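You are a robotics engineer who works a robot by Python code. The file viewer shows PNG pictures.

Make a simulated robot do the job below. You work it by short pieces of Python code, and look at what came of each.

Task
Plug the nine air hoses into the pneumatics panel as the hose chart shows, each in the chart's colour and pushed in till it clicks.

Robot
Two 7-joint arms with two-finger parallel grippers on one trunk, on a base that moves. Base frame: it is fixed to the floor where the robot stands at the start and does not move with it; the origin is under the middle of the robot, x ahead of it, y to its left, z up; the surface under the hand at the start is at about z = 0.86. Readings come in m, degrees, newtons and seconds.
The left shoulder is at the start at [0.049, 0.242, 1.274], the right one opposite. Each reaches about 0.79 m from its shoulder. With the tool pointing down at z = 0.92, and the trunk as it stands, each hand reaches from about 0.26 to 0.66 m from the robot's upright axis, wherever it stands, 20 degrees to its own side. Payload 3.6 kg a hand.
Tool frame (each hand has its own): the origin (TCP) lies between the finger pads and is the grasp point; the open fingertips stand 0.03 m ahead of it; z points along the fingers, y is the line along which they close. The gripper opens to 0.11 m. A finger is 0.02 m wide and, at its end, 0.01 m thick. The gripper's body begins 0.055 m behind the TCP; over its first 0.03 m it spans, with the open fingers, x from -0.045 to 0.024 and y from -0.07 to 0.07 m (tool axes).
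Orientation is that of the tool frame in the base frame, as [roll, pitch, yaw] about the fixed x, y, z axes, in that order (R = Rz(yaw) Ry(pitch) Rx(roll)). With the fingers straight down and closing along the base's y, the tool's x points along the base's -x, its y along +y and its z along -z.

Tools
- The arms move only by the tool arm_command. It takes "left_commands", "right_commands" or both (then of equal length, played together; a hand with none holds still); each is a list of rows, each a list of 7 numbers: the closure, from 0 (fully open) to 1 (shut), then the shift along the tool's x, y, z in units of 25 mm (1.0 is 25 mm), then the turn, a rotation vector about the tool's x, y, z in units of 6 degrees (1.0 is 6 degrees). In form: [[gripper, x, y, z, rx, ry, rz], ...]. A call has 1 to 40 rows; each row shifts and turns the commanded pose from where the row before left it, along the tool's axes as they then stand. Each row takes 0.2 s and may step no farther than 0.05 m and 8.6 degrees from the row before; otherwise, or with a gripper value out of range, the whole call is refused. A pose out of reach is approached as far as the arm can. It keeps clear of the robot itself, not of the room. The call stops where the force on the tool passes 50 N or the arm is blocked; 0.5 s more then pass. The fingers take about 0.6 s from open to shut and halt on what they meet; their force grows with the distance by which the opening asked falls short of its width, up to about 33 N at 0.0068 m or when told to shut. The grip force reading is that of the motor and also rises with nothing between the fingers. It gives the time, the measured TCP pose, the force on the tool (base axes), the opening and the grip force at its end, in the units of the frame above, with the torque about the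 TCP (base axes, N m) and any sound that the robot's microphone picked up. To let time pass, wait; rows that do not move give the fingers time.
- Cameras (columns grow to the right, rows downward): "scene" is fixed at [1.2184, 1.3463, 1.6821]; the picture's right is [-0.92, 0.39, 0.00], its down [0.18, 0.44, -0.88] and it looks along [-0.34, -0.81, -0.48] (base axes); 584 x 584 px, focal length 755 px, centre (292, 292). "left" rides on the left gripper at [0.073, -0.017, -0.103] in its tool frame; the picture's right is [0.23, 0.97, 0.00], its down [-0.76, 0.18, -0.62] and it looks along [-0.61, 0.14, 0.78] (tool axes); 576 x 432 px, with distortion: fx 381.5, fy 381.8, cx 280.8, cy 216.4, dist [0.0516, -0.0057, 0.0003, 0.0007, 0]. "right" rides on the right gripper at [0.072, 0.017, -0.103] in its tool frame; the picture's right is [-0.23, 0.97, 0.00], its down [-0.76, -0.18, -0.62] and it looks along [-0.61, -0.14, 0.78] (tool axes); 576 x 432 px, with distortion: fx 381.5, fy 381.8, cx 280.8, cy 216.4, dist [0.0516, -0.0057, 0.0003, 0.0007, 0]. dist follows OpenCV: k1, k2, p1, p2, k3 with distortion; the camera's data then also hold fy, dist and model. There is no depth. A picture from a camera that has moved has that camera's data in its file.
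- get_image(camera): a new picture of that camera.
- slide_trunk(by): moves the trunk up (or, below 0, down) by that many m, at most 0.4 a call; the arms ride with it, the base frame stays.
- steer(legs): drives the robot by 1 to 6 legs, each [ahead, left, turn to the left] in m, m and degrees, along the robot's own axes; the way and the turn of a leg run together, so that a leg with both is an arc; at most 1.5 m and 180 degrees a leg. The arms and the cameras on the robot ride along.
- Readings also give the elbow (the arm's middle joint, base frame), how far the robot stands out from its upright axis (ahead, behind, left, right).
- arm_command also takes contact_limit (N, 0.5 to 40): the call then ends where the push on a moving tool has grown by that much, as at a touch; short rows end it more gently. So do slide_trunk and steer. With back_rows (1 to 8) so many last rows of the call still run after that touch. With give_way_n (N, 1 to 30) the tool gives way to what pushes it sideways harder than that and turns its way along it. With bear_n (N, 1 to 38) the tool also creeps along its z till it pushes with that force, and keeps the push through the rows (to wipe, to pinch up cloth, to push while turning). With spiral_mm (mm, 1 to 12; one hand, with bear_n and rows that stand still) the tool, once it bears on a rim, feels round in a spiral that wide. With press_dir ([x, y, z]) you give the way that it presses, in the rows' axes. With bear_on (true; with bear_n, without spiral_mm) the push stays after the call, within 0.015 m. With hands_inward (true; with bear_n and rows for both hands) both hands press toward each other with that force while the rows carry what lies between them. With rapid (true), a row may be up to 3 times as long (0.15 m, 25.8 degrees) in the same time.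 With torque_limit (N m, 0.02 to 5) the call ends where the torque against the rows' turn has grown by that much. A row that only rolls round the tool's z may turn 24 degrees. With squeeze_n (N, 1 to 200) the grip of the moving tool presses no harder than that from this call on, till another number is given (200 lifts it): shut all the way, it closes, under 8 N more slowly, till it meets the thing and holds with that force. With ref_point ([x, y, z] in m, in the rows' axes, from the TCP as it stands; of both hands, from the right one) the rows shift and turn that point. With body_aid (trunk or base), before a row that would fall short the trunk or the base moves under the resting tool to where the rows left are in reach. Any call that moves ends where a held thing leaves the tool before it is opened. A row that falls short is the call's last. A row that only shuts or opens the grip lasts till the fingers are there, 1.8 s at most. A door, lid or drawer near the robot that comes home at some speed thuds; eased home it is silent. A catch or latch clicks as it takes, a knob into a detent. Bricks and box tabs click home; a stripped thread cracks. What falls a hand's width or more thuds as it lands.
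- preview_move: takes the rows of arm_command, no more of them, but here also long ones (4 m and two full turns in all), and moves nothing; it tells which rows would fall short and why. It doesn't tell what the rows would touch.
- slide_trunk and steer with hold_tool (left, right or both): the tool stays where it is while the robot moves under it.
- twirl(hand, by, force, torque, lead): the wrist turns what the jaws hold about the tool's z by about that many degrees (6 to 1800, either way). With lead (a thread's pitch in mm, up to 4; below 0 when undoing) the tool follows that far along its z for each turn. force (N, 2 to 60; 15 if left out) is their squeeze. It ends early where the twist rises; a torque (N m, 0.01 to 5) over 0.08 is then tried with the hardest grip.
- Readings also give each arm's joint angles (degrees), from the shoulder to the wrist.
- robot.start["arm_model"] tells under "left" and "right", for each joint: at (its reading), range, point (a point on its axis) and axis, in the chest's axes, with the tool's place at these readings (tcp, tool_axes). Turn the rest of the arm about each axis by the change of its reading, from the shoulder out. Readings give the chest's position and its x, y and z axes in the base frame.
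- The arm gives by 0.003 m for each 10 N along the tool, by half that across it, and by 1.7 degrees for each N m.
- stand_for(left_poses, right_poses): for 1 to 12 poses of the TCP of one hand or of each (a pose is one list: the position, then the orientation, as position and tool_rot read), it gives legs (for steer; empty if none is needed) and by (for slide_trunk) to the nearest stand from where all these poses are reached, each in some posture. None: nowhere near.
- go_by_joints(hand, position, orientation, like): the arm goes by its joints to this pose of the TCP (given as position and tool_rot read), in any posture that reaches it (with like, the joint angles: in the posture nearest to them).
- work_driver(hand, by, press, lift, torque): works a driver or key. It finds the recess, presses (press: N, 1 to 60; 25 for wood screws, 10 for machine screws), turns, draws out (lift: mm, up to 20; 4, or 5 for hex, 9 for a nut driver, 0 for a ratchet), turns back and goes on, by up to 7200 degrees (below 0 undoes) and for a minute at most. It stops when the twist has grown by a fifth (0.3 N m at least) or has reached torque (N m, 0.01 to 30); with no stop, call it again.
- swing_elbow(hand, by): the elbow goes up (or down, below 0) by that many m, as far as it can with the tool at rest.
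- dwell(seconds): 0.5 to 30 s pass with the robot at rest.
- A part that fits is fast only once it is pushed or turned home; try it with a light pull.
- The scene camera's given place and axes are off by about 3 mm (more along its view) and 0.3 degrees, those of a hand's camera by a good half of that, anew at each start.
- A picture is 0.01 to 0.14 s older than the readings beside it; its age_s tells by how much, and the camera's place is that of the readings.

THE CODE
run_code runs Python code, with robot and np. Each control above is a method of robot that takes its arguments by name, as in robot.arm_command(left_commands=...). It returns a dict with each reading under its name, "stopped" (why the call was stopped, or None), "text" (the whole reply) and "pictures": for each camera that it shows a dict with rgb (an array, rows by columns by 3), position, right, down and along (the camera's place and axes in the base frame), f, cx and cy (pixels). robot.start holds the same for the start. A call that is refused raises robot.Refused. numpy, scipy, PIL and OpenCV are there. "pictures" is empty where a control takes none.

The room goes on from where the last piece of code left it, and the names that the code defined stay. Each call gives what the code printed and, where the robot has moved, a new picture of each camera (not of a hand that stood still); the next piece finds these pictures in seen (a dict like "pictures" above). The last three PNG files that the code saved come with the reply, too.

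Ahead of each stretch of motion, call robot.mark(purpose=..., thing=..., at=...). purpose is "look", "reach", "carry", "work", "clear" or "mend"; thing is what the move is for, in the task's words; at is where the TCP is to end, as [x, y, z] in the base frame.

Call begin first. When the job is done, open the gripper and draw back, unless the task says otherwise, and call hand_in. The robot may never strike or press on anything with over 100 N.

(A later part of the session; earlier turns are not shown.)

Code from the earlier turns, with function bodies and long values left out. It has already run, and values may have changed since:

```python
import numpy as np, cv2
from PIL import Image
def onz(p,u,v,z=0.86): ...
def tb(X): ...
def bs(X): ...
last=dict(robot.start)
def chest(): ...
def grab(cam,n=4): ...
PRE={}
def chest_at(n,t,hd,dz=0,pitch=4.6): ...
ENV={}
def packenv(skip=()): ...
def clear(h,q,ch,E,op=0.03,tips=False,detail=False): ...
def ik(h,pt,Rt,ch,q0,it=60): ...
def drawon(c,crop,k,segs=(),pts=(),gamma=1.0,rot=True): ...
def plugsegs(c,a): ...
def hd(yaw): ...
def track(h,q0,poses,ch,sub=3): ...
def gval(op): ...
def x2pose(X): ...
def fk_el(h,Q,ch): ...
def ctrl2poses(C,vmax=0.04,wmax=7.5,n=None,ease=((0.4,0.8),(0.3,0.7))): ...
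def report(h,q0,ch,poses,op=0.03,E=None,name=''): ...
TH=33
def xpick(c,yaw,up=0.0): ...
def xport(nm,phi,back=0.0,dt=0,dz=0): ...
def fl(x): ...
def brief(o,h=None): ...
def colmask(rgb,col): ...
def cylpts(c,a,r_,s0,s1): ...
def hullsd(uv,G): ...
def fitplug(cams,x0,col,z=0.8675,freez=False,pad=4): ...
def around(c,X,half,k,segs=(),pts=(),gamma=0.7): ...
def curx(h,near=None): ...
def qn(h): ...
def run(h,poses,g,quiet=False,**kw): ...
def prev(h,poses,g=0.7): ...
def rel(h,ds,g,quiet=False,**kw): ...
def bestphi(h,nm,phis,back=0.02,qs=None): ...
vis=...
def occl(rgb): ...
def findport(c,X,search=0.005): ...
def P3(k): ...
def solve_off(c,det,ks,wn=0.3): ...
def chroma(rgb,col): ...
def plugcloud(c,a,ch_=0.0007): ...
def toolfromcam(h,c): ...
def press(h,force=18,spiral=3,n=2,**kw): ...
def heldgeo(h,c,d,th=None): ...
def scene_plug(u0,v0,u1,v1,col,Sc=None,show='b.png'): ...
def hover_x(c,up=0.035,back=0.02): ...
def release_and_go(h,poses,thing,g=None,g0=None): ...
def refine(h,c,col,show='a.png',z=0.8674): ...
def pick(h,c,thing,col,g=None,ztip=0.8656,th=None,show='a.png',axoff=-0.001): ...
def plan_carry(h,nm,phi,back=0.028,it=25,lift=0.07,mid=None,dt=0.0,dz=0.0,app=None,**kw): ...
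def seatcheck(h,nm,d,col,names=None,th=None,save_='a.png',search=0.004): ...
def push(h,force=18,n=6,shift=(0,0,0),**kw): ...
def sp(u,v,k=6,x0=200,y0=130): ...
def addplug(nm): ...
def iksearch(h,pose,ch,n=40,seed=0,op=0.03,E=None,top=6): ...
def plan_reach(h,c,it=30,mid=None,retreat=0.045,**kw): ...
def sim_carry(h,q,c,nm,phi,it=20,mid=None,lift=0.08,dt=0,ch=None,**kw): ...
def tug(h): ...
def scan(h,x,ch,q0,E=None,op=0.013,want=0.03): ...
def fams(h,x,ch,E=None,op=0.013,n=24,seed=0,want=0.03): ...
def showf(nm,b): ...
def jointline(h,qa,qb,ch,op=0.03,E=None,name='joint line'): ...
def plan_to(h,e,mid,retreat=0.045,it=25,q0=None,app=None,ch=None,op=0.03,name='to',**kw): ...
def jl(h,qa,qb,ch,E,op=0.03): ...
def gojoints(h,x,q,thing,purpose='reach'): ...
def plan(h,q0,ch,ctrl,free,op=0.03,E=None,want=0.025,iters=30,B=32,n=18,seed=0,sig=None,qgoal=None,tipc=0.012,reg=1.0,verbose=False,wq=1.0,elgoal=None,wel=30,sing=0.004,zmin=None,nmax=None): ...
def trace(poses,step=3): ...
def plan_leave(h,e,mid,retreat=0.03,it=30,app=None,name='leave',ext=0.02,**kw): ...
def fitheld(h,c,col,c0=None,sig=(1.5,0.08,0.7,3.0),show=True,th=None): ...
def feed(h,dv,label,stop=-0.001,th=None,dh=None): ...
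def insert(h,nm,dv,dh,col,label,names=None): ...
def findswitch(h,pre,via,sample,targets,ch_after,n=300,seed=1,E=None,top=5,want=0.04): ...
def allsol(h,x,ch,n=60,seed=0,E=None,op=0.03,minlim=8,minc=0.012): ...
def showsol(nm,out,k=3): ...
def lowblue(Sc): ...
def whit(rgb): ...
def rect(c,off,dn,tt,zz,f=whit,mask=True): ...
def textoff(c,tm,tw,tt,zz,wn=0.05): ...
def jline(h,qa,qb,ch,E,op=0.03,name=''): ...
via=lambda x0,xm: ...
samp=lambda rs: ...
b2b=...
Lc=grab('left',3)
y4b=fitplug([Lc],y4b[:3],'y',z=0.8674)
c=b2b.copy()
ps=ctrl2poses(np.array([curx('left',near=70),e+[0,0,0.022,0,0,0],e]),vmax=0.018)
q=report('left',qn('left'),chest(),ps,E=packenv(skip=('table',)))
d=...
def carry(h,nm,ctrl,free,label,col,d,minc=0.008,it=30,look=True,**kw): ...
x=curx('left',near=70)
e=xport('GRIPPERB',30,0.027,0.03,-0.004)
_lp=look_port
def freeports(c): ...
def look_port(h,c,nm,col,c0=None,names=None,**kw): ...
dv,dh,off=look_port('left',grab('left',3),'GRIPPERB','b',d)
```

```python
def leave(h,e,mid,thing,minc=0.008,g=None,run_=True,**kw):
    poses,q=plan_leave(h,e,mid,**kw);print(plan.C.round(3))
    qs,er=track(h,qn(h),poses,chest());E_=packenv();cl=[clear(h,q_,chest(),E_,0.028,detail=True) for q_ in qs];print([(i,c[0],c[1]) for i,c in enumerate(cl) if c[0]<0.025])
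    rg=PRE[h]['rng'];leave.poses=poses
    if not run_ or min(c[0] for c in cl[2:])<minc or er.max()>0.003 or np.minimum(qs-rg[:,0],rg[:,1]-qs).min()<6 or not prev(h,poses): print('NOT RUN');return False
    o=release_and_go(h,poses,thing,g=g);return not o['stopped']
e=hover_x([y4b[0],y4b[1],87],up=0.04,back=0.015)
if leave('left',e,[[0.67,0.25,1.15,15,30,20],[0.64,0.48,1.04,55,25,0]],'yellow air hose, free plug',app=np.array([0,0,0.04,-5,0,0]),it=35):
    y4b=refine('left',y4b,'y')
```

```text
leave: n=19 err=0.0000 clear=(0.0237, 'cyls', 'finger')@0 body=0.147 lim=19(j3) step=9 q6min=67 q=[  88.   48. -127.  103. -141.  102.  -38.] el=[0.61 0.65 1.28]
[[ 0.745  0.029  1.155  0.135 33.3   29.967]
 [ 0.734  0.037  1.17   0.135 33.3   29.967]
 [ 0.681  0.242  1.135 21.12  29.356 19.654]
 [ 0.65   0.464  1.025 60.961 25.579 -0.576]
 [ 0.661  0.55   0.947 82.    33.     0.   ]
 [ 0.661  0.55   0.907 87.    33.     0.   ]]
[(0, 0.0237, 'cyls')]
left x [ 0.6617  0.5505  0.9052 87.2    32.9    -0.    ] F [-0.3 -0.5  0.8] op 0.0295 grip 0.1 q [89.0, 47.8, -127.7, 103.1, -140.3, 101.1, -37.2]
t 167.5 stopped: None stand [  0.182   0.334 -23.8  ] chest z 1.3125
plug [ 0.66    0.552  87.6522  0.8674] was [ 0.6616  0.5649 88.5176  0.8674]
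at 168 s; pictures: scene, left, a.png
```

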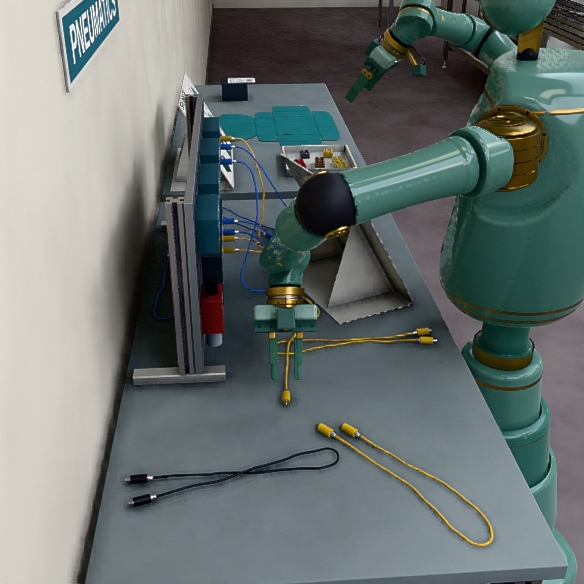

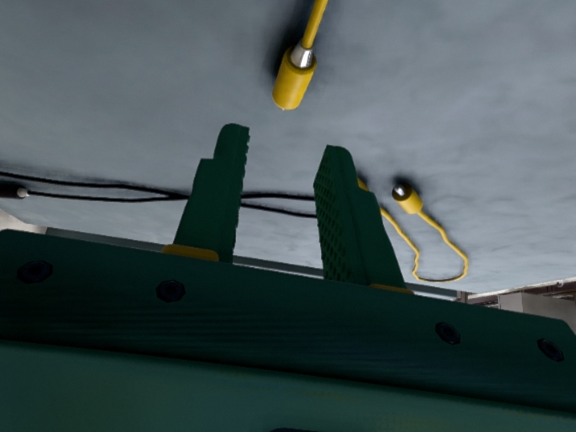

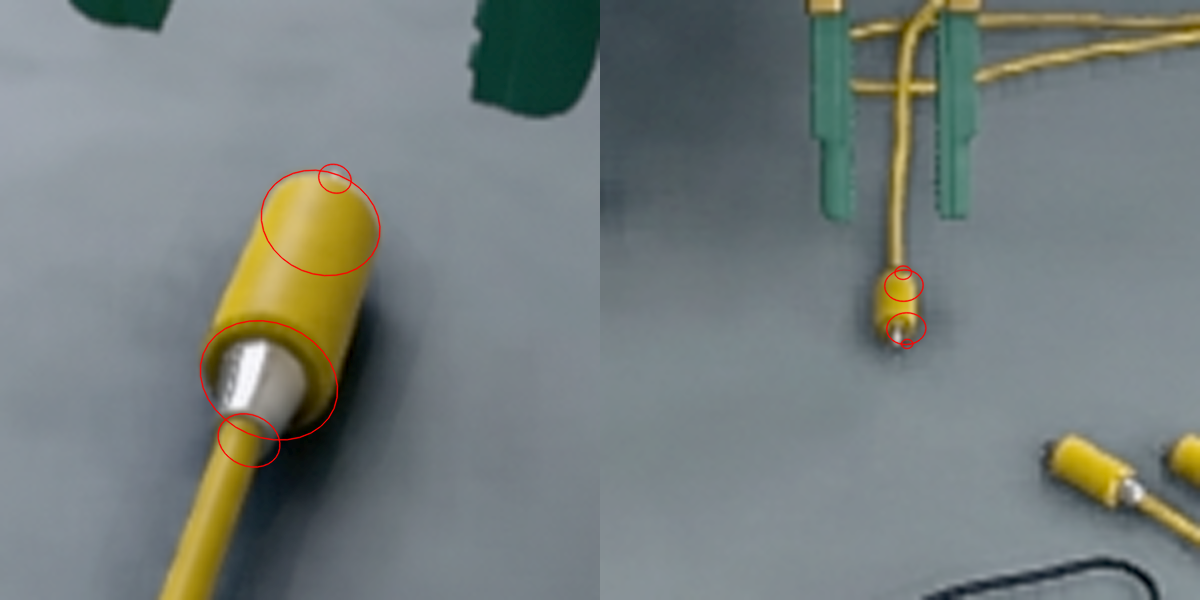

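```python
d=pick('left',y4b,'yellow air hose, free plug','y',show='b.png')
x=curx('left',near=85);e=xport('GRIPPERA',25,0.027,0.03,-0.004)
r_=None
if abs(d[0])<4 and last['left_opening']>0.011 if 'left_opening' in last else abs(d[0])<4:
    r_=carry('left','GRIPPERA',[x+[0,0,0.055,-2,0,0],[0.65,0.46,1.03,48,24,0],[0.698,0.27,1.13,14,29,18],e+[-0.012,0.04,0.008,0,0,0],e],[1,2],'yellow air hose to GRIPPER A','y',d)
print(r_)
```

```text
left x [ 0.6585  0.5502  0.8682 87.5089 33.0002 -0.1677] F [ 0.1 -1.   0.1] op 0.0125 grip 32.8 q [82.9, 45.2, -126.7, 97.7, -140.5, 97.0, -35.0]
t 169.1 stopped: None stand [  0.182   0.334 -23.8  ] chest z 1.3125
held [ 3.9   0.78 -0.77 -6.47] 1.1340419576157679
GRIPPERA: n=17 err=0.0000 clear=(0.0347, 'cyls', 'arm5')@0 body=0.159 lim=18(j3) step=6 q6min=72 q=[ 105.   16. -108.   92. -140.   72.  -80.] el=[0.62 0.47 1.36]
[[ 0.659  0.55   0.868 87.581 32.929 -0.101]
 [ 0.659  0.55   0.923 85.509 33.    -0.168]
 [ 0.658  0.445  1.018 53.596 25.575  2.079]
 [ 0.705  0.257  1.12  23.468 28.735 20.986]
 [ 0.723  0.153  1.135  0.    33.    25.   ]
 [ 0.735  0.113  1.127  0.    33.    25.   ]]
[]
left x [ 0.7348  0.1115  1.1261  0.2083 32.6037 25.1211] F [ 0.3 -0.5 -0.4] op 0.0125 grip 33.0 q [103.4, 15.7, -107.4, 91.5, -141.6, 72.6, -80.2]
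t 173.0 stopped: None stand [  0.182   0.334 -23.8  ] chest z 1.3175
{'GRIPPERA': (19.9, 0.88, [1.3, -0.3]), 'V1A': (7.8, 1.0, [0.1, 0.5]), 'V1B': (6.2, 1.0, [0.1, 0.7]), 'V2A': (7.1, 1.0, [0.3, 0.3]), 'V2B': (5.0, 0.9, [0.3, 0.4])}
off [ 1.1292  0.6759 -0.9345] res 0.71 held [ 1.86  0.8  -1.29 -0.89] 0.55 axis [ 0.9999 -0.0051 -0.0165] nose->port mm [ 18.28 -29.09   4.67]
(array([ 0.0183, -0.0291,  0.0047]), array([ 1.858 ,  0.7973, -1.2915, -0.8874]), array([ 0.0011,  0.0007, -0.0009]))
at 173 s; pictures: scene, left, b.png, a.png
```

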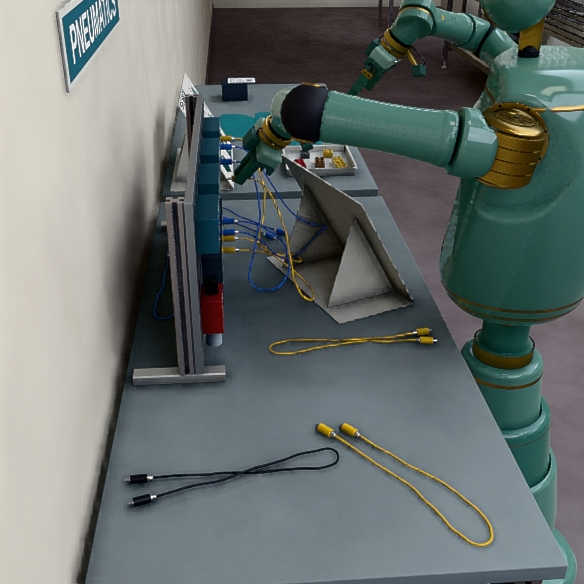

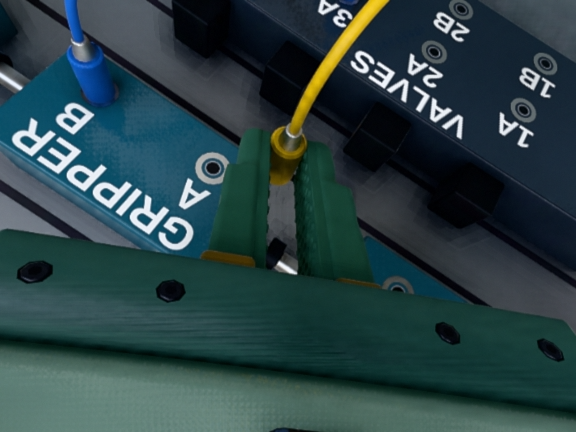

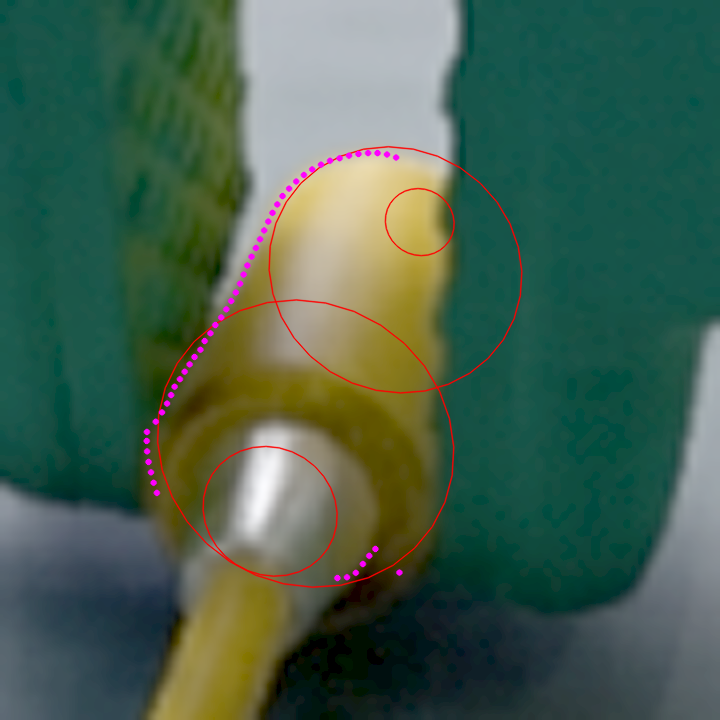

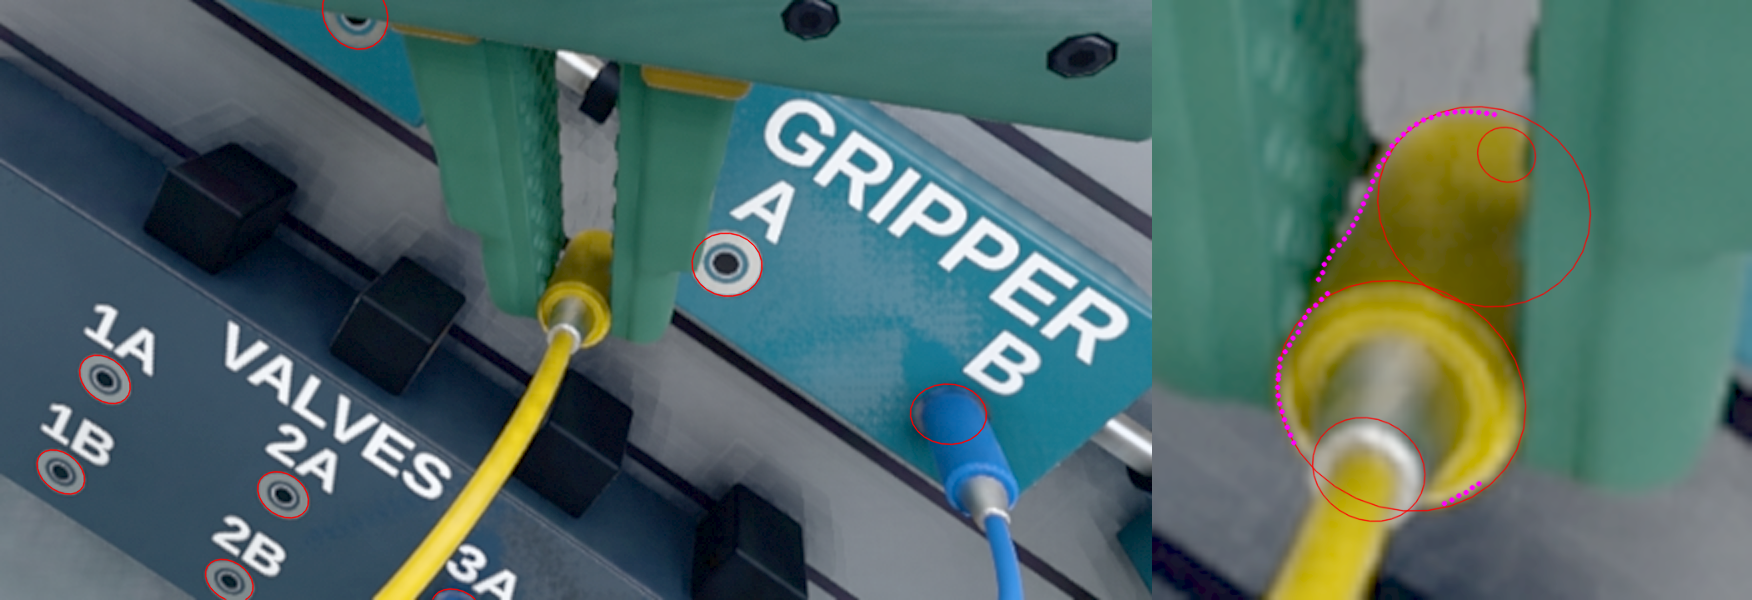

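```python
dv,dh,off=r_
ok=insert('left','GRIPPERA',dv,dh,'y','yellow air hose into GRIPPER A',names=['V2A','V2B','V1A','V1B']);print(ok)
Sc=grab('scene',4)
Image.fromarray(drawon(Sc,(120,100,500,560),3,gamma=0.7,rot=False)).save('b.png')
```

```text
left x [ 0.7511  0.0832  1.1314 -0.0872 32.9488 25.1261] F [-4.6  0.4  0.7] op 0.0125 grip 33.3 q [102.2, 10.7, -106.2, 81.1, -137.8, 70.4, -85.3]
t 174.5 stopped: None stand [  0.182   0.334 -23.8  ] chest z 1.3168
left x [ 0.7575  0.0832  1.1311 -0.1223 32.7915 24.9845] F [-8.6  0.9 -0.4] op 0.0125 grip 32.4 q [101.9, 10.6, -105.9, 79.5, -136.7, 69.7, -86.9]
t 176.1 stopped: None stand [  0.182   0.334 -23.8  ] chest z 1.3168
  >> heard: snap
left x [ 0.7575  0.083   1.131  -0.1927 33.0808 25.1833] F [ 0.5 -2.2  0.9] op 0.0125 grip 33.2 q [102.1, 10.8, -106.2, 80.4, -137.7, 69.9, -85.7]
t 177.0 stopped: None stand [  0.182   0.334 -23.8  ] chest z 1.317
{'V2A': (8.2, 1.0)} off [-0.  -0.4  1.2] nose->port mm [-6.35 -1.15  0.49] axis [ 1.    -0.005 -0.01 ]
True
at 177 s; pictures: scene, left, a.png, b.png
```

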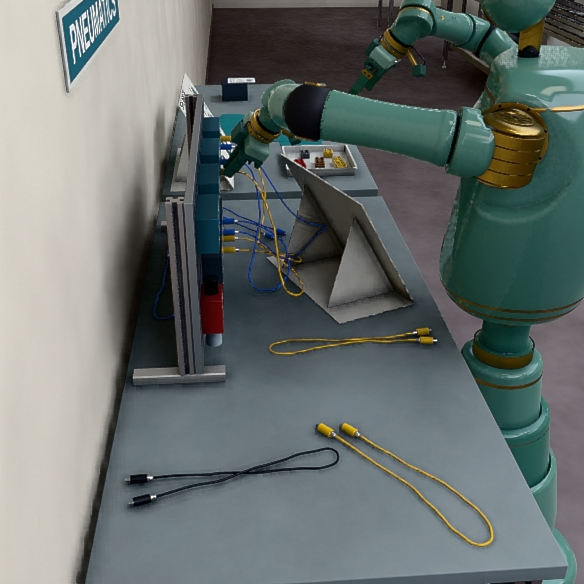

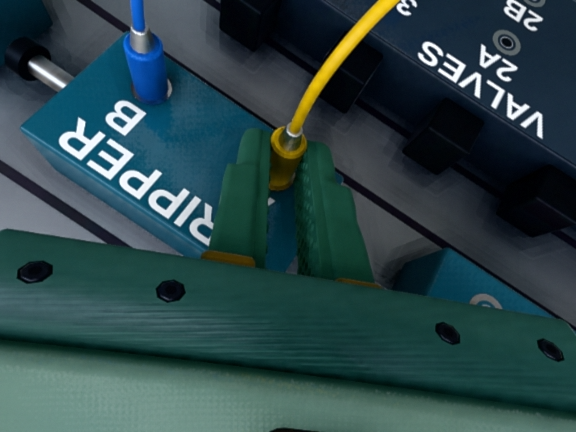

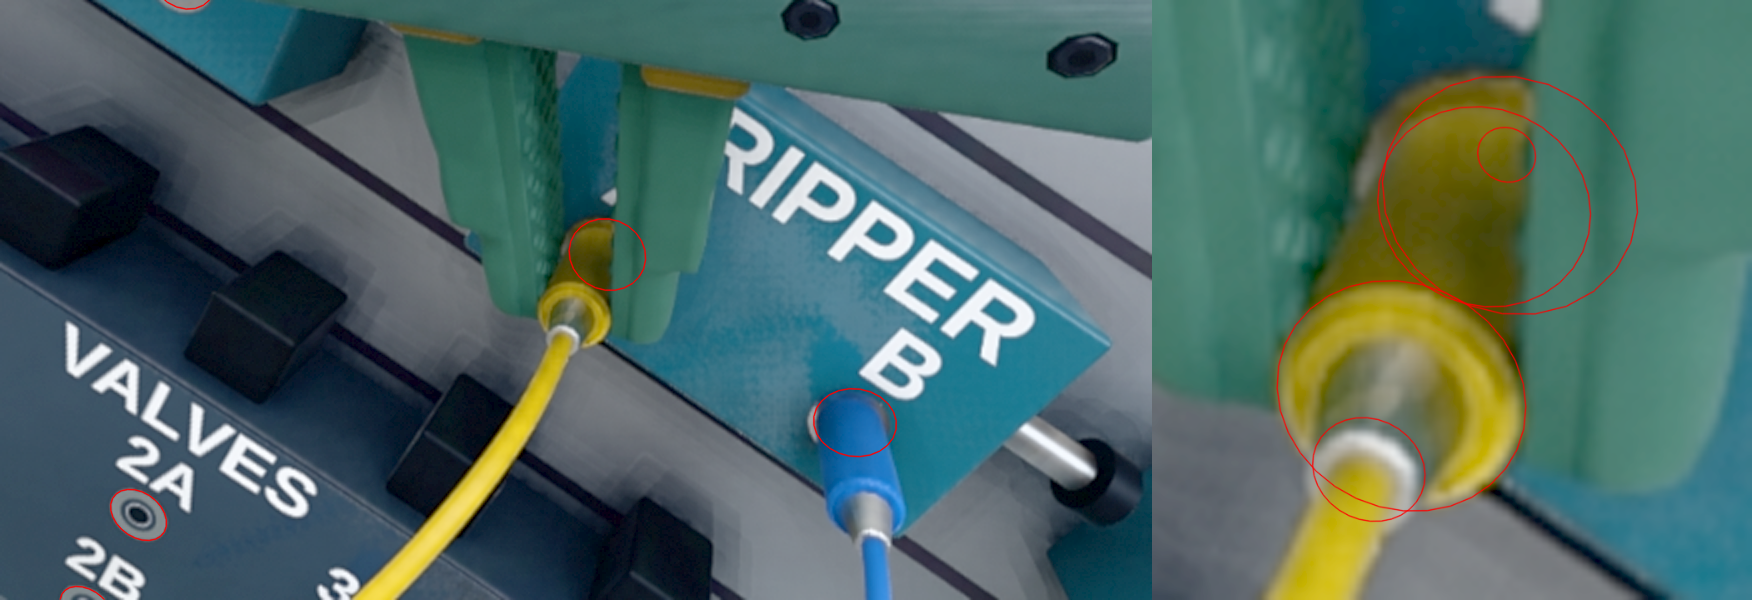

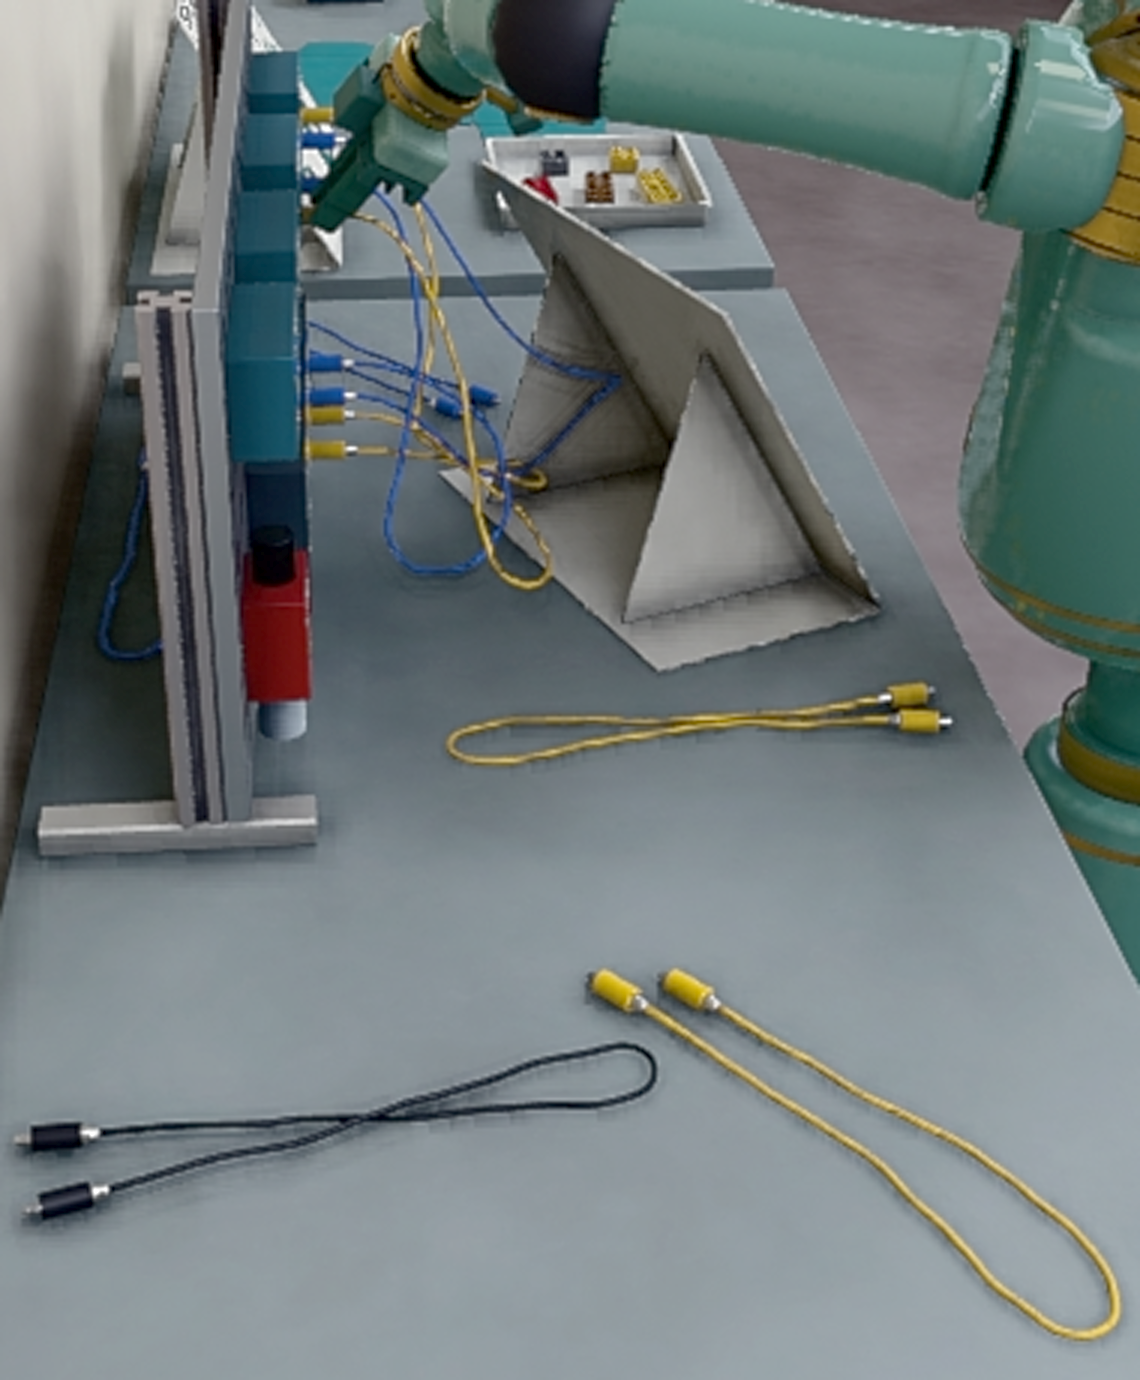

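```python
Sc=grab('scene',6)
y1a=scene_plug(429,330,417,332,'y',Sc,show=None);y1b=scene_plug(434,340,420,340,'y',Sc,show=None)
y3a=scene_plug(318,426,332,433,'y',Sc,show=None);y3b=scene_plug(342,426,356,433,'y',Sc,show=None)
ka=scene_plug(130,480,146,479,'k',Sc,show=None);kb=scene_plug(133,503,150,498,'k',Sc,show=None)
print(y1a,y1b,y3a,y3b,ka,kb,sep='\n')
print('B4 loop',tb(onz(Sc,160,319,0.863)),tb(onz(Sc,154,313,0.863)))
Rc=grab('right',3);Image.fromarray(drawon(Rc,(0,0,576,300),2.5,gamma=0.7)).save('a.png')
for st in ((0.182,0.334,-23.8),(0.12,0.334,-23.8),(0.06,0.30,-23.8),(0.12,0.22,-15),(0.12,0.5,-40),(0.15,0.6,-50),(0.05,0.45,-30)):
    c_=chest_at(*st,dz=0.044,pitch=3.2)
    showsol(f'{st} y1b',allsol('left',xpick(y1b,y1b[2]),c_,n=60),k=2)
```

```text
[   0.3641    0.3704 -255.1537    0.8674]
[  0.364    0.3735 118.5413   0.8674]
[  0.6042   0.6501 -49.2597   0.8674]
[  0.5636   0.6525 -49.1385   0.8674]
[0.9063 0.7456 5.3557 0.8674]
[ 0.8962  0.7928 17.9977  0.8674]
B4 loop [0.9108 0.2466 0.863 ] [0.9257 0.2196 0.863 ]
(0.182, 0.334, -23.8) y1b
(0.12, 0.334, -23.8) y1b
(0.06, 0.3, -23.8) y1b
(0.12, 0.22, -15) y1b
(0.12, 0.5, -40) y1b
(0.15, 0.6, -50) y1b
(0.05, 0.45, -30) y1b
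at 177 s; pictures: a.png
```

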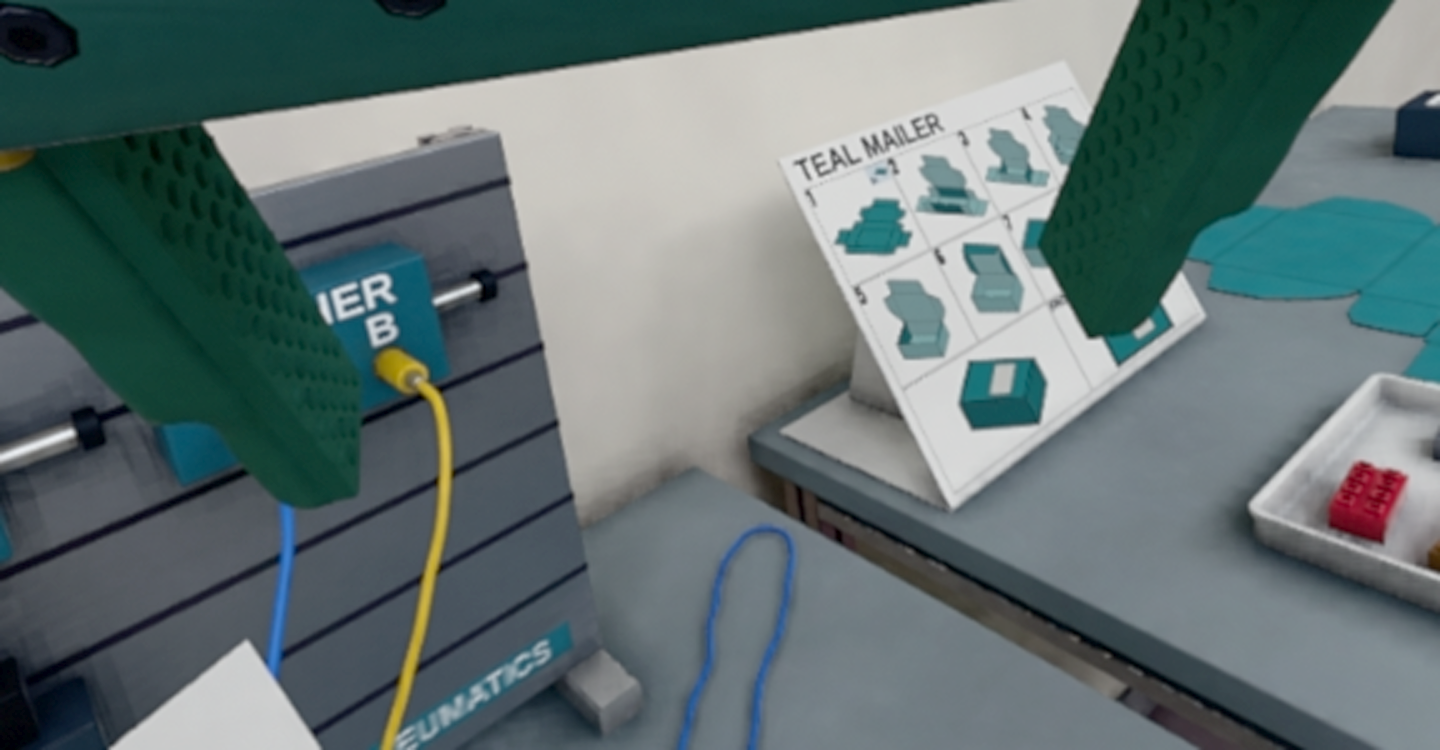

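```python
def px_plug(u0,v0,u1,v1,Sc):
    A=tb(onz(Sc,u0,v0,0.8674));B=tb(onz(Sc,u1,v1,0.8674));c=(A+B)/2
    return np.array([c[0],c[1],np.degrees(np.arctan2(*(A-B)[1::-1])),0.8674])
y1a=px_plug(430.3,330,415,332.3,Sc);y1b=px_plug(436.3,340.3,418,339.7,Sc);print(y1a,y1b)
Image.fromarray(around(Sc,bs([y1a[0],y1a[1],0.867]),40,10,plugsegs(bs([*y1a[:2],0.8674]),hd(y1a[2]))+plugsegs(bs([*y1b[:2],0.8674]),hd(y1b[2])))).save('a.png')
for st in ((0.182,0.334,-23.8),(0.12,0.334,-23.8),(0.06,0.30,-23.8),(0.0,0.33,-23.8),(0.12,0.22,-15),(0.12,0.5,-40),(0.15,0.6,-50),(0.05,0.45,-30),(0.1,0.45,-60)):
    c_=chest_at(*st,dz=0.044,pitch=3.2)
    showsol(f'{st} y1b',allsol('left',xpick(y1b,y1b[2]),c_,n=60),k=2)
```

```text
[   0.3644    0.3472 -169.0973    0.8674] [  0.3633   0.3819 171.8911   0.8674]
(0.182, 0.334, -23.8) y1b
    [39, 41, -87, 119, 101, -96, -60] lim 25 c 0.058 el [0.53 0.64 1.11]
    [33, 41, -79, 119, 101, -102, -59] lim 25 c 0.058 el [0.52 0.65 1.1 ]
    [49, 41, -98, 119, -130, 86, 68] lim 25 c 0.058 el [0.56 0.63 1.14]
    [57, 40, -107, 119, -124, 78, 73] lim 25 c 0.058 el [0.58 0.62 1.16]
(0.12, 0.334, -23.8) y1b
    [38, 42, -76, 112, 109, -104, -67] lim 32 c 0.058 el [0.47 0.65 1.12]
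    [16, 33, -48, 112, 112, -134, -57] lim 30 c 0.058 el [0.4  0.64 1.06]
    [62, 41, -107, 112, -115, 79, 61] lim 32 c 0.058 el [0.53 0.62 1.18]
    [56, 42, -98, 112, -120, 86, 58] lim 32 c 0.058 el [0.52 0.63 1.16]
(0.06, 0.3, -23.8) y1b
    [38, 47, -70, 105, 115, -109, -77] lim 39 c 0.058 el [0.41 0.63 1.13]
    [22, 40, -49, 105, 116, -129, -69] lim 35 c 0.058 el [0.37 0.63 1.08]
    [38, 47, -71, 105, -134, 108, 34] lim 30 c 0.058 el [0.42 0.63 1.13]
    [61, 48, -101, 105, -113, 86, 45] lim 39 c 0.058 el [0.46 0.62 1.19]
(0.0, 0.33, -23.8) y1b
    [47, 40, -74, 91, 121, -110, -82] lim 43 c 0.058 el [0.38 0.62 1.14]
    [32, 34, -50, 91, 120, -133, -72] lim 31 c 0.058 el [0.34 0.61 1.09]
    [52, 41, -81, 91, -124, 104, 29] lim 40 c 0.058 el [0.39 0.62 1.15]
    [63, 41, -97, 91, -111, 93, 34] lim 50 c 0.058 el [0.41 0.61 1.19]
(0.12, 0.22, -15) y1b
    [53, 53, -96, 114, 110, -93, -84] lim 30 c 0.057 el [0.44 0.62 1.18]
    [29, 50, -67, 114, 111, -114, -78] lim 30 c 0.058 el [0.39 0.63 1.13]
    [50, 53, -93, 114, -127, 95, 39] lim 30 c 0.058 el [0.44 0.62 1.17]
    [57, 52, -102, 114, -122, 89, 42] lim 30 c 0.058 el [0.45 0.62 1.19]
(0.12, 0.5, -40) y1b
    [63, 32, -103, 100, 113, -72, -65] lim 44 c 0.058 el [0.58 0.61 1.17]
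    [46, 32, -81, 100, 109, -92, -59] lim 44 c 0.058 el [0.55 0.64 1.12]
    [45, 32, -80, 100, -127, 93, 66] lim 37 c 0.058 el [0.55 0.64 1.11]
    [68, 30, -110, 101, -101, 66, 76] lim 37 c 0.058 el [0.59 0.59 1.19]
(0.15, 0.6, -50) y1b
    [58, 26, -93, 92, 111, -75, -58] lim 49 c 0.058 el [0.6  0.61 1.15]
    [49, 26, -81, 92, 108, -86, -55] lim 49 c 0.058 el [0.59 0.63 1.12]
    [53, 26, -87, 92, -117, 81, 78] lim 47 c 0.058 el [0.6  0.62 1.13]
    [72, 23, -112, 92, -92, 58, 83] lim 35 c 0.058 el [0.62 0.57 1.2 ]
(0.05, 0.45, -30) y1b
    [52, 30, -82, 90, 118, -99, -72] lim 46 c 0.058 el [0.46 0.64 1.13]
    [37, 26, -60, 90, 114, -120, -64] lim 44 c 0.058 el [0.42 0.65 1.08]
    [55, 31, -87, 90, -119, 95, 49] lim 45 c 0.058 el [0.47 0.64 1.14]
    [67, 29, -105, 90, -102, 80, 53] lim 42 c 0.058 el [0.5  0.62 1.19]
(0.1, 0.45, -60) y1b
    [37, 65, -84, 121, 98, -65, -63] lim 23 c 0.058 el [0.61 0.58 1.19]
    [38, 65, -85, 121, 98, -65, -63] lim 23 c 0.058 el [0.61 0.58 1.19]
    [34, 64, -80, 121, -119, 67, 80] lim 23 c 0.058 el [0.61 0.59 1.18]
    [7, 58, -48, 121, -131, 85, 70] lim 23 c 0.058 el [0.57 0.63 1.14]
at 177 s; pictures: a.png
```

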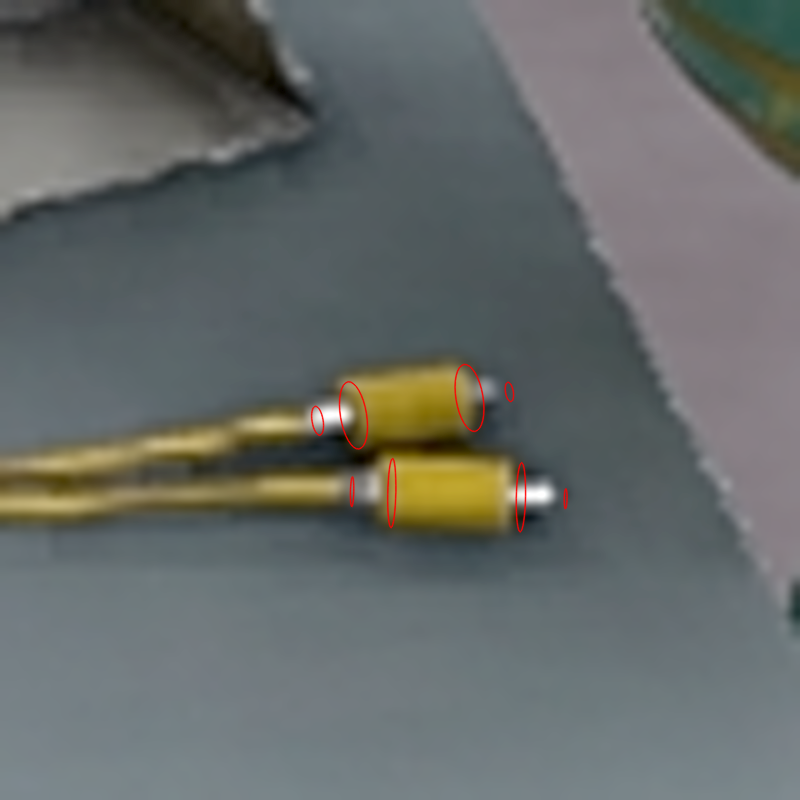

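```python
y1b=y1b+[0.003,0,0,0];y1a=y1a+[0.003,0,0,0]
e=hover_x([y1b[0],y1b[1],172],up=0.04,back=0.015)
leave('left',e,[[0.67,0.27,1.14,25,28,15],[0.55,0.48,1.04,90,22,0],[0.42,0.43,0.98,150,28,0]],'',run_=False,app=np.array([0.005,0.005,0.04,-5,0,0]),it=45,n=24,want=0.035)
pl_y1=leave.poses
q_h=track('left',qn('left'),pl_y1,chest())[0][-1]
ch=chest();E=packenv()
for phi in (38,45,52):
    showsol(f'V2B {phi}',allsol('left',xport('V2B',phi),ch,n=70,E=packenv(),op=0.013,minc=0.004),k=2)
```

```text
leave: n=27 err=0.0000 clear=(0.0257, 'plGRIPPERA', 'finger')@0 body=0.033 lim=13(j4) step=9 q6min=71 q=[  49.   43.  -89.  123. -129.   97.   64.] el=[0.56 0.64 1.14]
[[  0.741   0.094   1.154  -0.193  33.081  25.183]
 [  0.73    0.101   1.169  -0.193  33.081  25.183]
 [  0.675   0.264   1.138  36.308  26.305  18.988]
 [  0.551   0.48    1.039  91.261  22.517   4.792]
 [  0.442   0.431   0.964 153.305  31.951  -1.565]
 [  0.386   0.385   0.947 167.     33.      0.   ]
 [  0.381   0.38    0.907 172.     33.      0.   ]]
[]
NOT RUN
V2B 38
    [48, 22, -66, 83, 32, -58, 117] lim 45 c 0.017 el [0.56 0.53 1.11]
    [45, 20, -61, 83, 31, -60, 112] lim 43 c 0.017 el [0.54 0.53 1.1 ]
V2B 45
    [46, 24, -65, 84, 26, -49, 119] lim 47 c 0.017 el [0.55 0.55 1.11]
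    [31, 12, -38, 84, 27, -54, 93] lim 35 c 0.017 el [0.49 0.52 1.05]
V2B 52
    [53, 28, -80, 84, 14, -38, 139] lim 33 c 0.017 el [0.57 0.56 1.13]
    [29, 15, -39, 84, 26, -44, 93] lim 38 c 0.017 el [0.48 0.53 1.05]
at 177 s; pictures: none, as the robot has not moved
```

```python
e=hover_x([y1b[0],y1b[1],172],up=0.035,back=0.02)
leave('left',e,[[0.675,0.264,1.138,36,26,19],[0.56,0.48,1.04,91,23,5],[0.46,0.43,0.97,150,32,0]],'',run_=False,app=np.array([0.018,0.005,0.03,-5,0,0]),it=25,n=24,want=0.035,sig=[0.02,0.02,0.02,8,5,5])
ps=leave.poses
ok=prev('left',ps+ctrl2poses(np.array([e,xpick(y1b,172)]),vmax=0.02));print(ok)
if ok:
    o=release_and_go('left',ps,'yellow air hose, first plug',g=gval(0.026))
    Lc=grab('left',3);Image.fromarray(drawon(Lc,(100,0,500,260),3.5,plugsegs(bs([*y1a[:2],0.8674]),hd(y1a[2]))+plugsegs(bs([*y1b[:2],0.8674]),hd(y1b[2])),gamma=0.7)).save('b.png')
    y1b2=refine('left',y1b,'y')
```

```text
leave: n=27 err=0.0000 clear=(0.0257, 'plGRIPPERA', 'finger')@0 body=0.040 lim=14(j4) step=9 q6min=71 q=[  49.   42.  -89.  121. -129.   96.   63.] el=[0.56 0.64 1.14]
[[  0.741   0.094   1.154  -0.193  33.081  25.183]
 [  0.73    0.101   1.169  -0.193  33.081  25.183]
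 [  0.675   0.265   1.137  37.862  25.776  19.668]
 [  0.559   0.48    1.041  91.607  23.12    5.008]
 [  0.458   0.43    0.963 148.877  31.454  -0.378]
 [  0.404   0.384   0.932 167.     33.      0.   ]
 [  0.386   0.379   0.902 172.     33.      0.   ]]
[]
NOT RUN
True
left x [  0.386    0.379    0.9023 172.1902  33.3002   0.1672] F [ 0.8  0.9 -0.6] op 0.0267 grip 0.1 q [48.9, 42.4, -89.2, 120.3, -128.4, 95.7, 62.4]
t 183.4 stopped: None stand [  0.182   0.334 -23.8  ] chest z 1.3208
plug [  0.364    0.3775 170.0588   0.8674] was [  0.3663   0.3819 171.8911   0.8674]
at 183 s; pictures: scene, left, b.png, a.png
```

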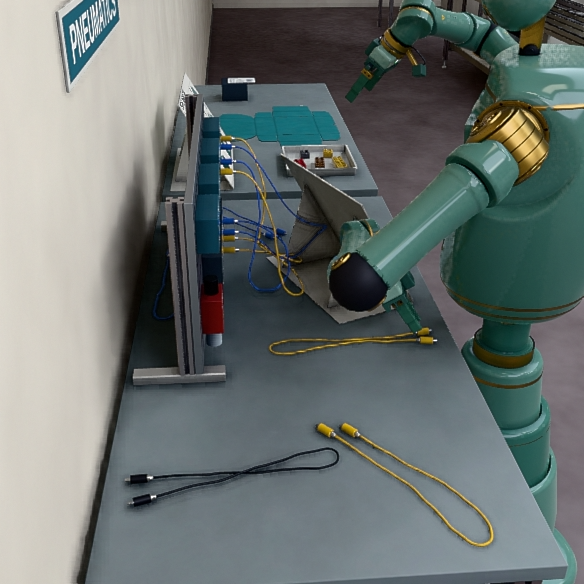

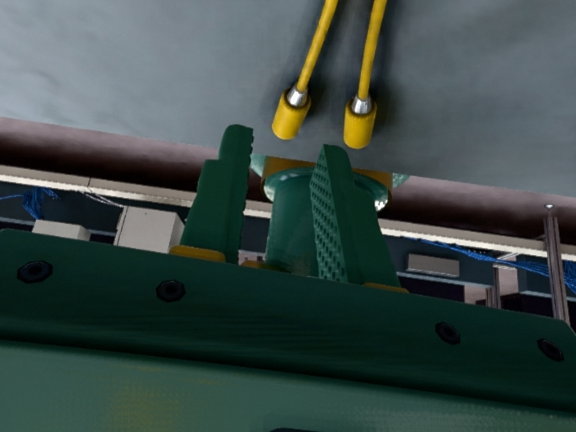

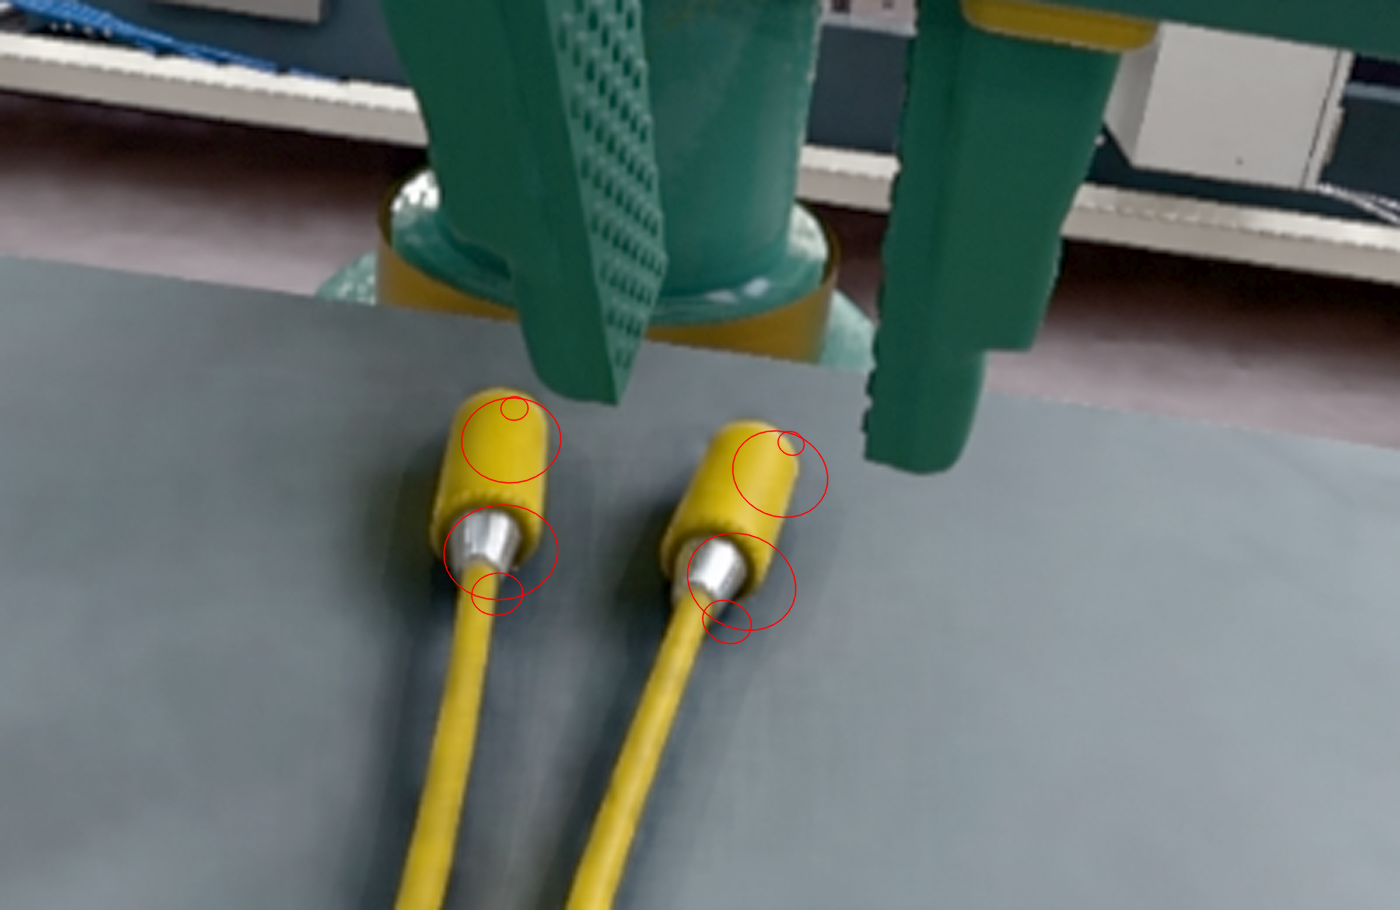

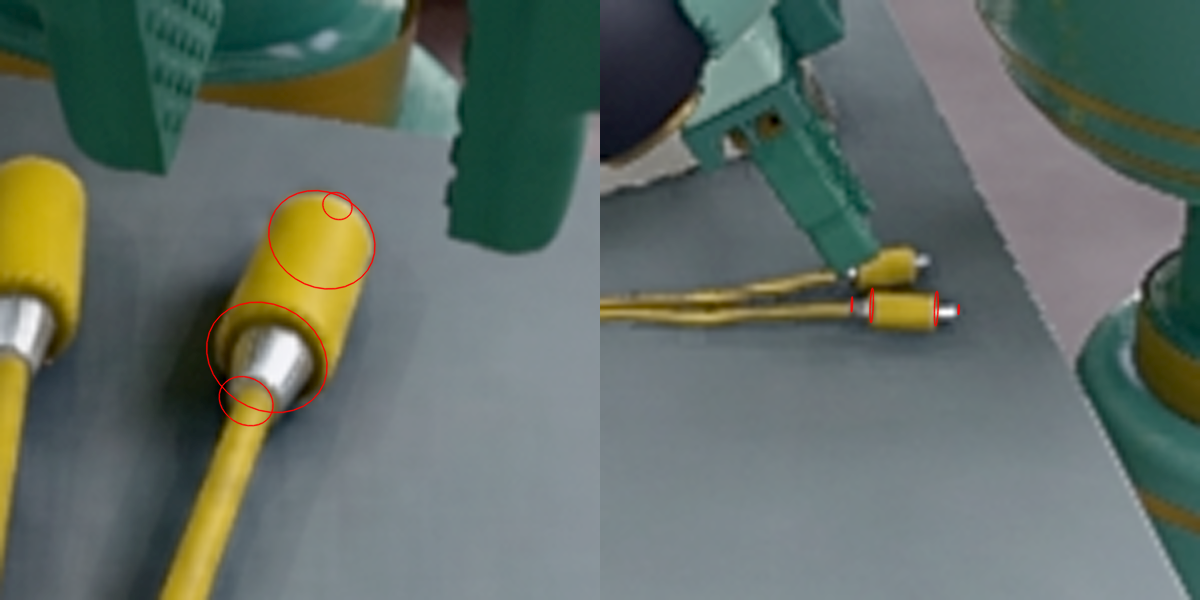

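```python
c=y1b2.copy();c[1]+=0.0015;c[2]=171
d=pick('left',c,'yellow air hose, first plug','y',g=gval(0.0235),axoff=0.0)
ch=chest();E=packenv();x=curx('left',near=171)
eV=xport('V2B',45,0.027,0.03,0.0);eW=eV+[0,0,0,360,0,0]
qg=ik('left',*x2pose(eV),ch,np.array([48,24,-68,88,26,-49,122.]))[0];print(qg)
best=None
for seed in range(3):
    C=plan('left',qn('left'),ch,[x+[0.015,0,0.05,3,0,0],[0.48,0.44,0.99,225,30,0],[0.6,0.42,1.0,285,36,10],[0.7,0.3,0.98,335,36,35],eW+[-0.012,0.04,0.012,0,0,0],eW],[1,2,3],iters=40,op=0.013,n=26,sing=0,qgoal=qg,seed=seed)
    ps=ctrl2poses(C,vmax=0.035,wmax=7);print(plan.cost);report('left',qn('left'),ch,ps,op=0.013)
    if best is None or plan.cost<best[0]: best=(plan.cost,C,ps)
print(best[1].round(3));print(track('left',qn('left'),best[2],ch)[0].round(0))
```

```text
left x [  0.3642   0.3785   0.865  171.1455  33.       0.0839] F [ 0.7 -1.2  1.2] op 0.0123 grip 33.3 q [44.8, 39.6, -92.0, 116.7, -132.4, 92.0, 62.9]
t 185.1 stopped: None stand [  0.182   0.334 -23.8  ] chest z 1.3208
held [ 2.86  0.79  0.39 -1.7 ] 0.6778828070531949
[ 43.0889  29.55   -67.2691  93.2156  23.2364 -51.5447 124.8649]
211.52537684680166
: n=36 err=0.1255 clear=(-0.0347, 'table', 'rail')@35 body=-0.004 lim=4(j7) step=21 q6min=44 q=[  20.  -13.   15.   64. -159.   44.  168.] el=[0.4  0.44 1.04]
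30.101842682787787
: n=31 err=0.0000 clear=(0.0378, 'table', 'finger')@0 body=0.036 lim=18(j4) step=9 q6min=3 q=[ 42.  29. -66.  93.  23. -52. 123.] el=[0.54 0.58 1.11]
155.95600091457462
: n=45 err=0.0285 clear=(0.012, 'table', 'rail')@36 body=0.036 lim=2(j3) step=25 q6min=1 q=[  97.   12. -145.   93.  162.   48.    8.] el=[0.62 0.46 1.32]
[[  0.365   0.38    0.866 171.09   33.032   0.14 ]
 [  0.379   0.379   0.915 174.146  33.      0.084]
 [  0.497   0.481   0.978 233.662  40.433  -1.894]
 [  0.625   0.45    1.006 288.099  65.358  16.787]
 [  0.694   0.256   0.953 337.405  52.434  42.669]
 [  0.723   0.216   0.953 360.     33.     45.   ]
 [  0.735   0.176   0.941 360.     33.     45.   ]]
[[  46.   41.  -91.  119. -131.   93.   64.]
 [  46.   46.  -87.  122. -128.   92.   66.]
 [  45.   51.  -83.  124. -125.   90.   69.]
 [  43.   56.  -79.  125. -120.   88.   71.]
 [  41.   61.  -76.  126. -116.   84.   72.]
 [  39.   66.  -72.  126. -110.   80.   74.]
 [  37.   70.  -70.  126. -105.   76.   76.]
 [  35.   74.  -67.  125.  -99.   72.   77.]
 [  33.   77.  -65.  124.  -93.   67.   78.]
 [  32.   80.  -64.  123.  -86.   63.   79.]
 [  30.   83.  -63.  121.  -79.   59.   79.]
 [  29.   85.  -63.  120.  -72.   55.   79.]
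 [  28.   86.  -63.  119.  -65.   51.   80.]
 [  27.   87.  -63.  118.  -58.   47.   80.]
 [  26.   88.  -63.  117.  -51.   43.   80.]
 [  25.   88.  -63.  116.  -44.   38.   81.]
 [  24.   87.  -63.  116.  -37.   33.   82.]
 [  23.   86.  -63.  117.  -31.   27.   83.]
 [  23.   85.  -62.  117.  -25.   21.   86.]
 [  22.   82.  -62.  118.  -20.   14.   89.]
 [  24.   79.  -63.  119.  -17.    6.   95.]
 [  27.   76.  -66.  119.  -13.   -3.  101.]
 [  30.   71.  -68.  119.   -8.  -12.  104.]
 [  32.   66.  -69.  119.   -2.  -21.  108.]
 [  33.   60.  -69.  117.    3.  -29.  112.]
 [  34.   54.  -68.  115.    8.  -37.  115.]
 [  35.   48.  -67.  112.   12.  -43.  119.]
 [  37.   42.  -66.  107.   18.  -49.  122.]
 [  40.   35.  -65.  101.   22.  -52.  124.]
 [  41.   31.  -65.   96.   24.  -52.  124.]
 [  42.   29.  -66.   93.   23.  -52.  123.]]
at 185 s; pictures: scene, left, a.png
```

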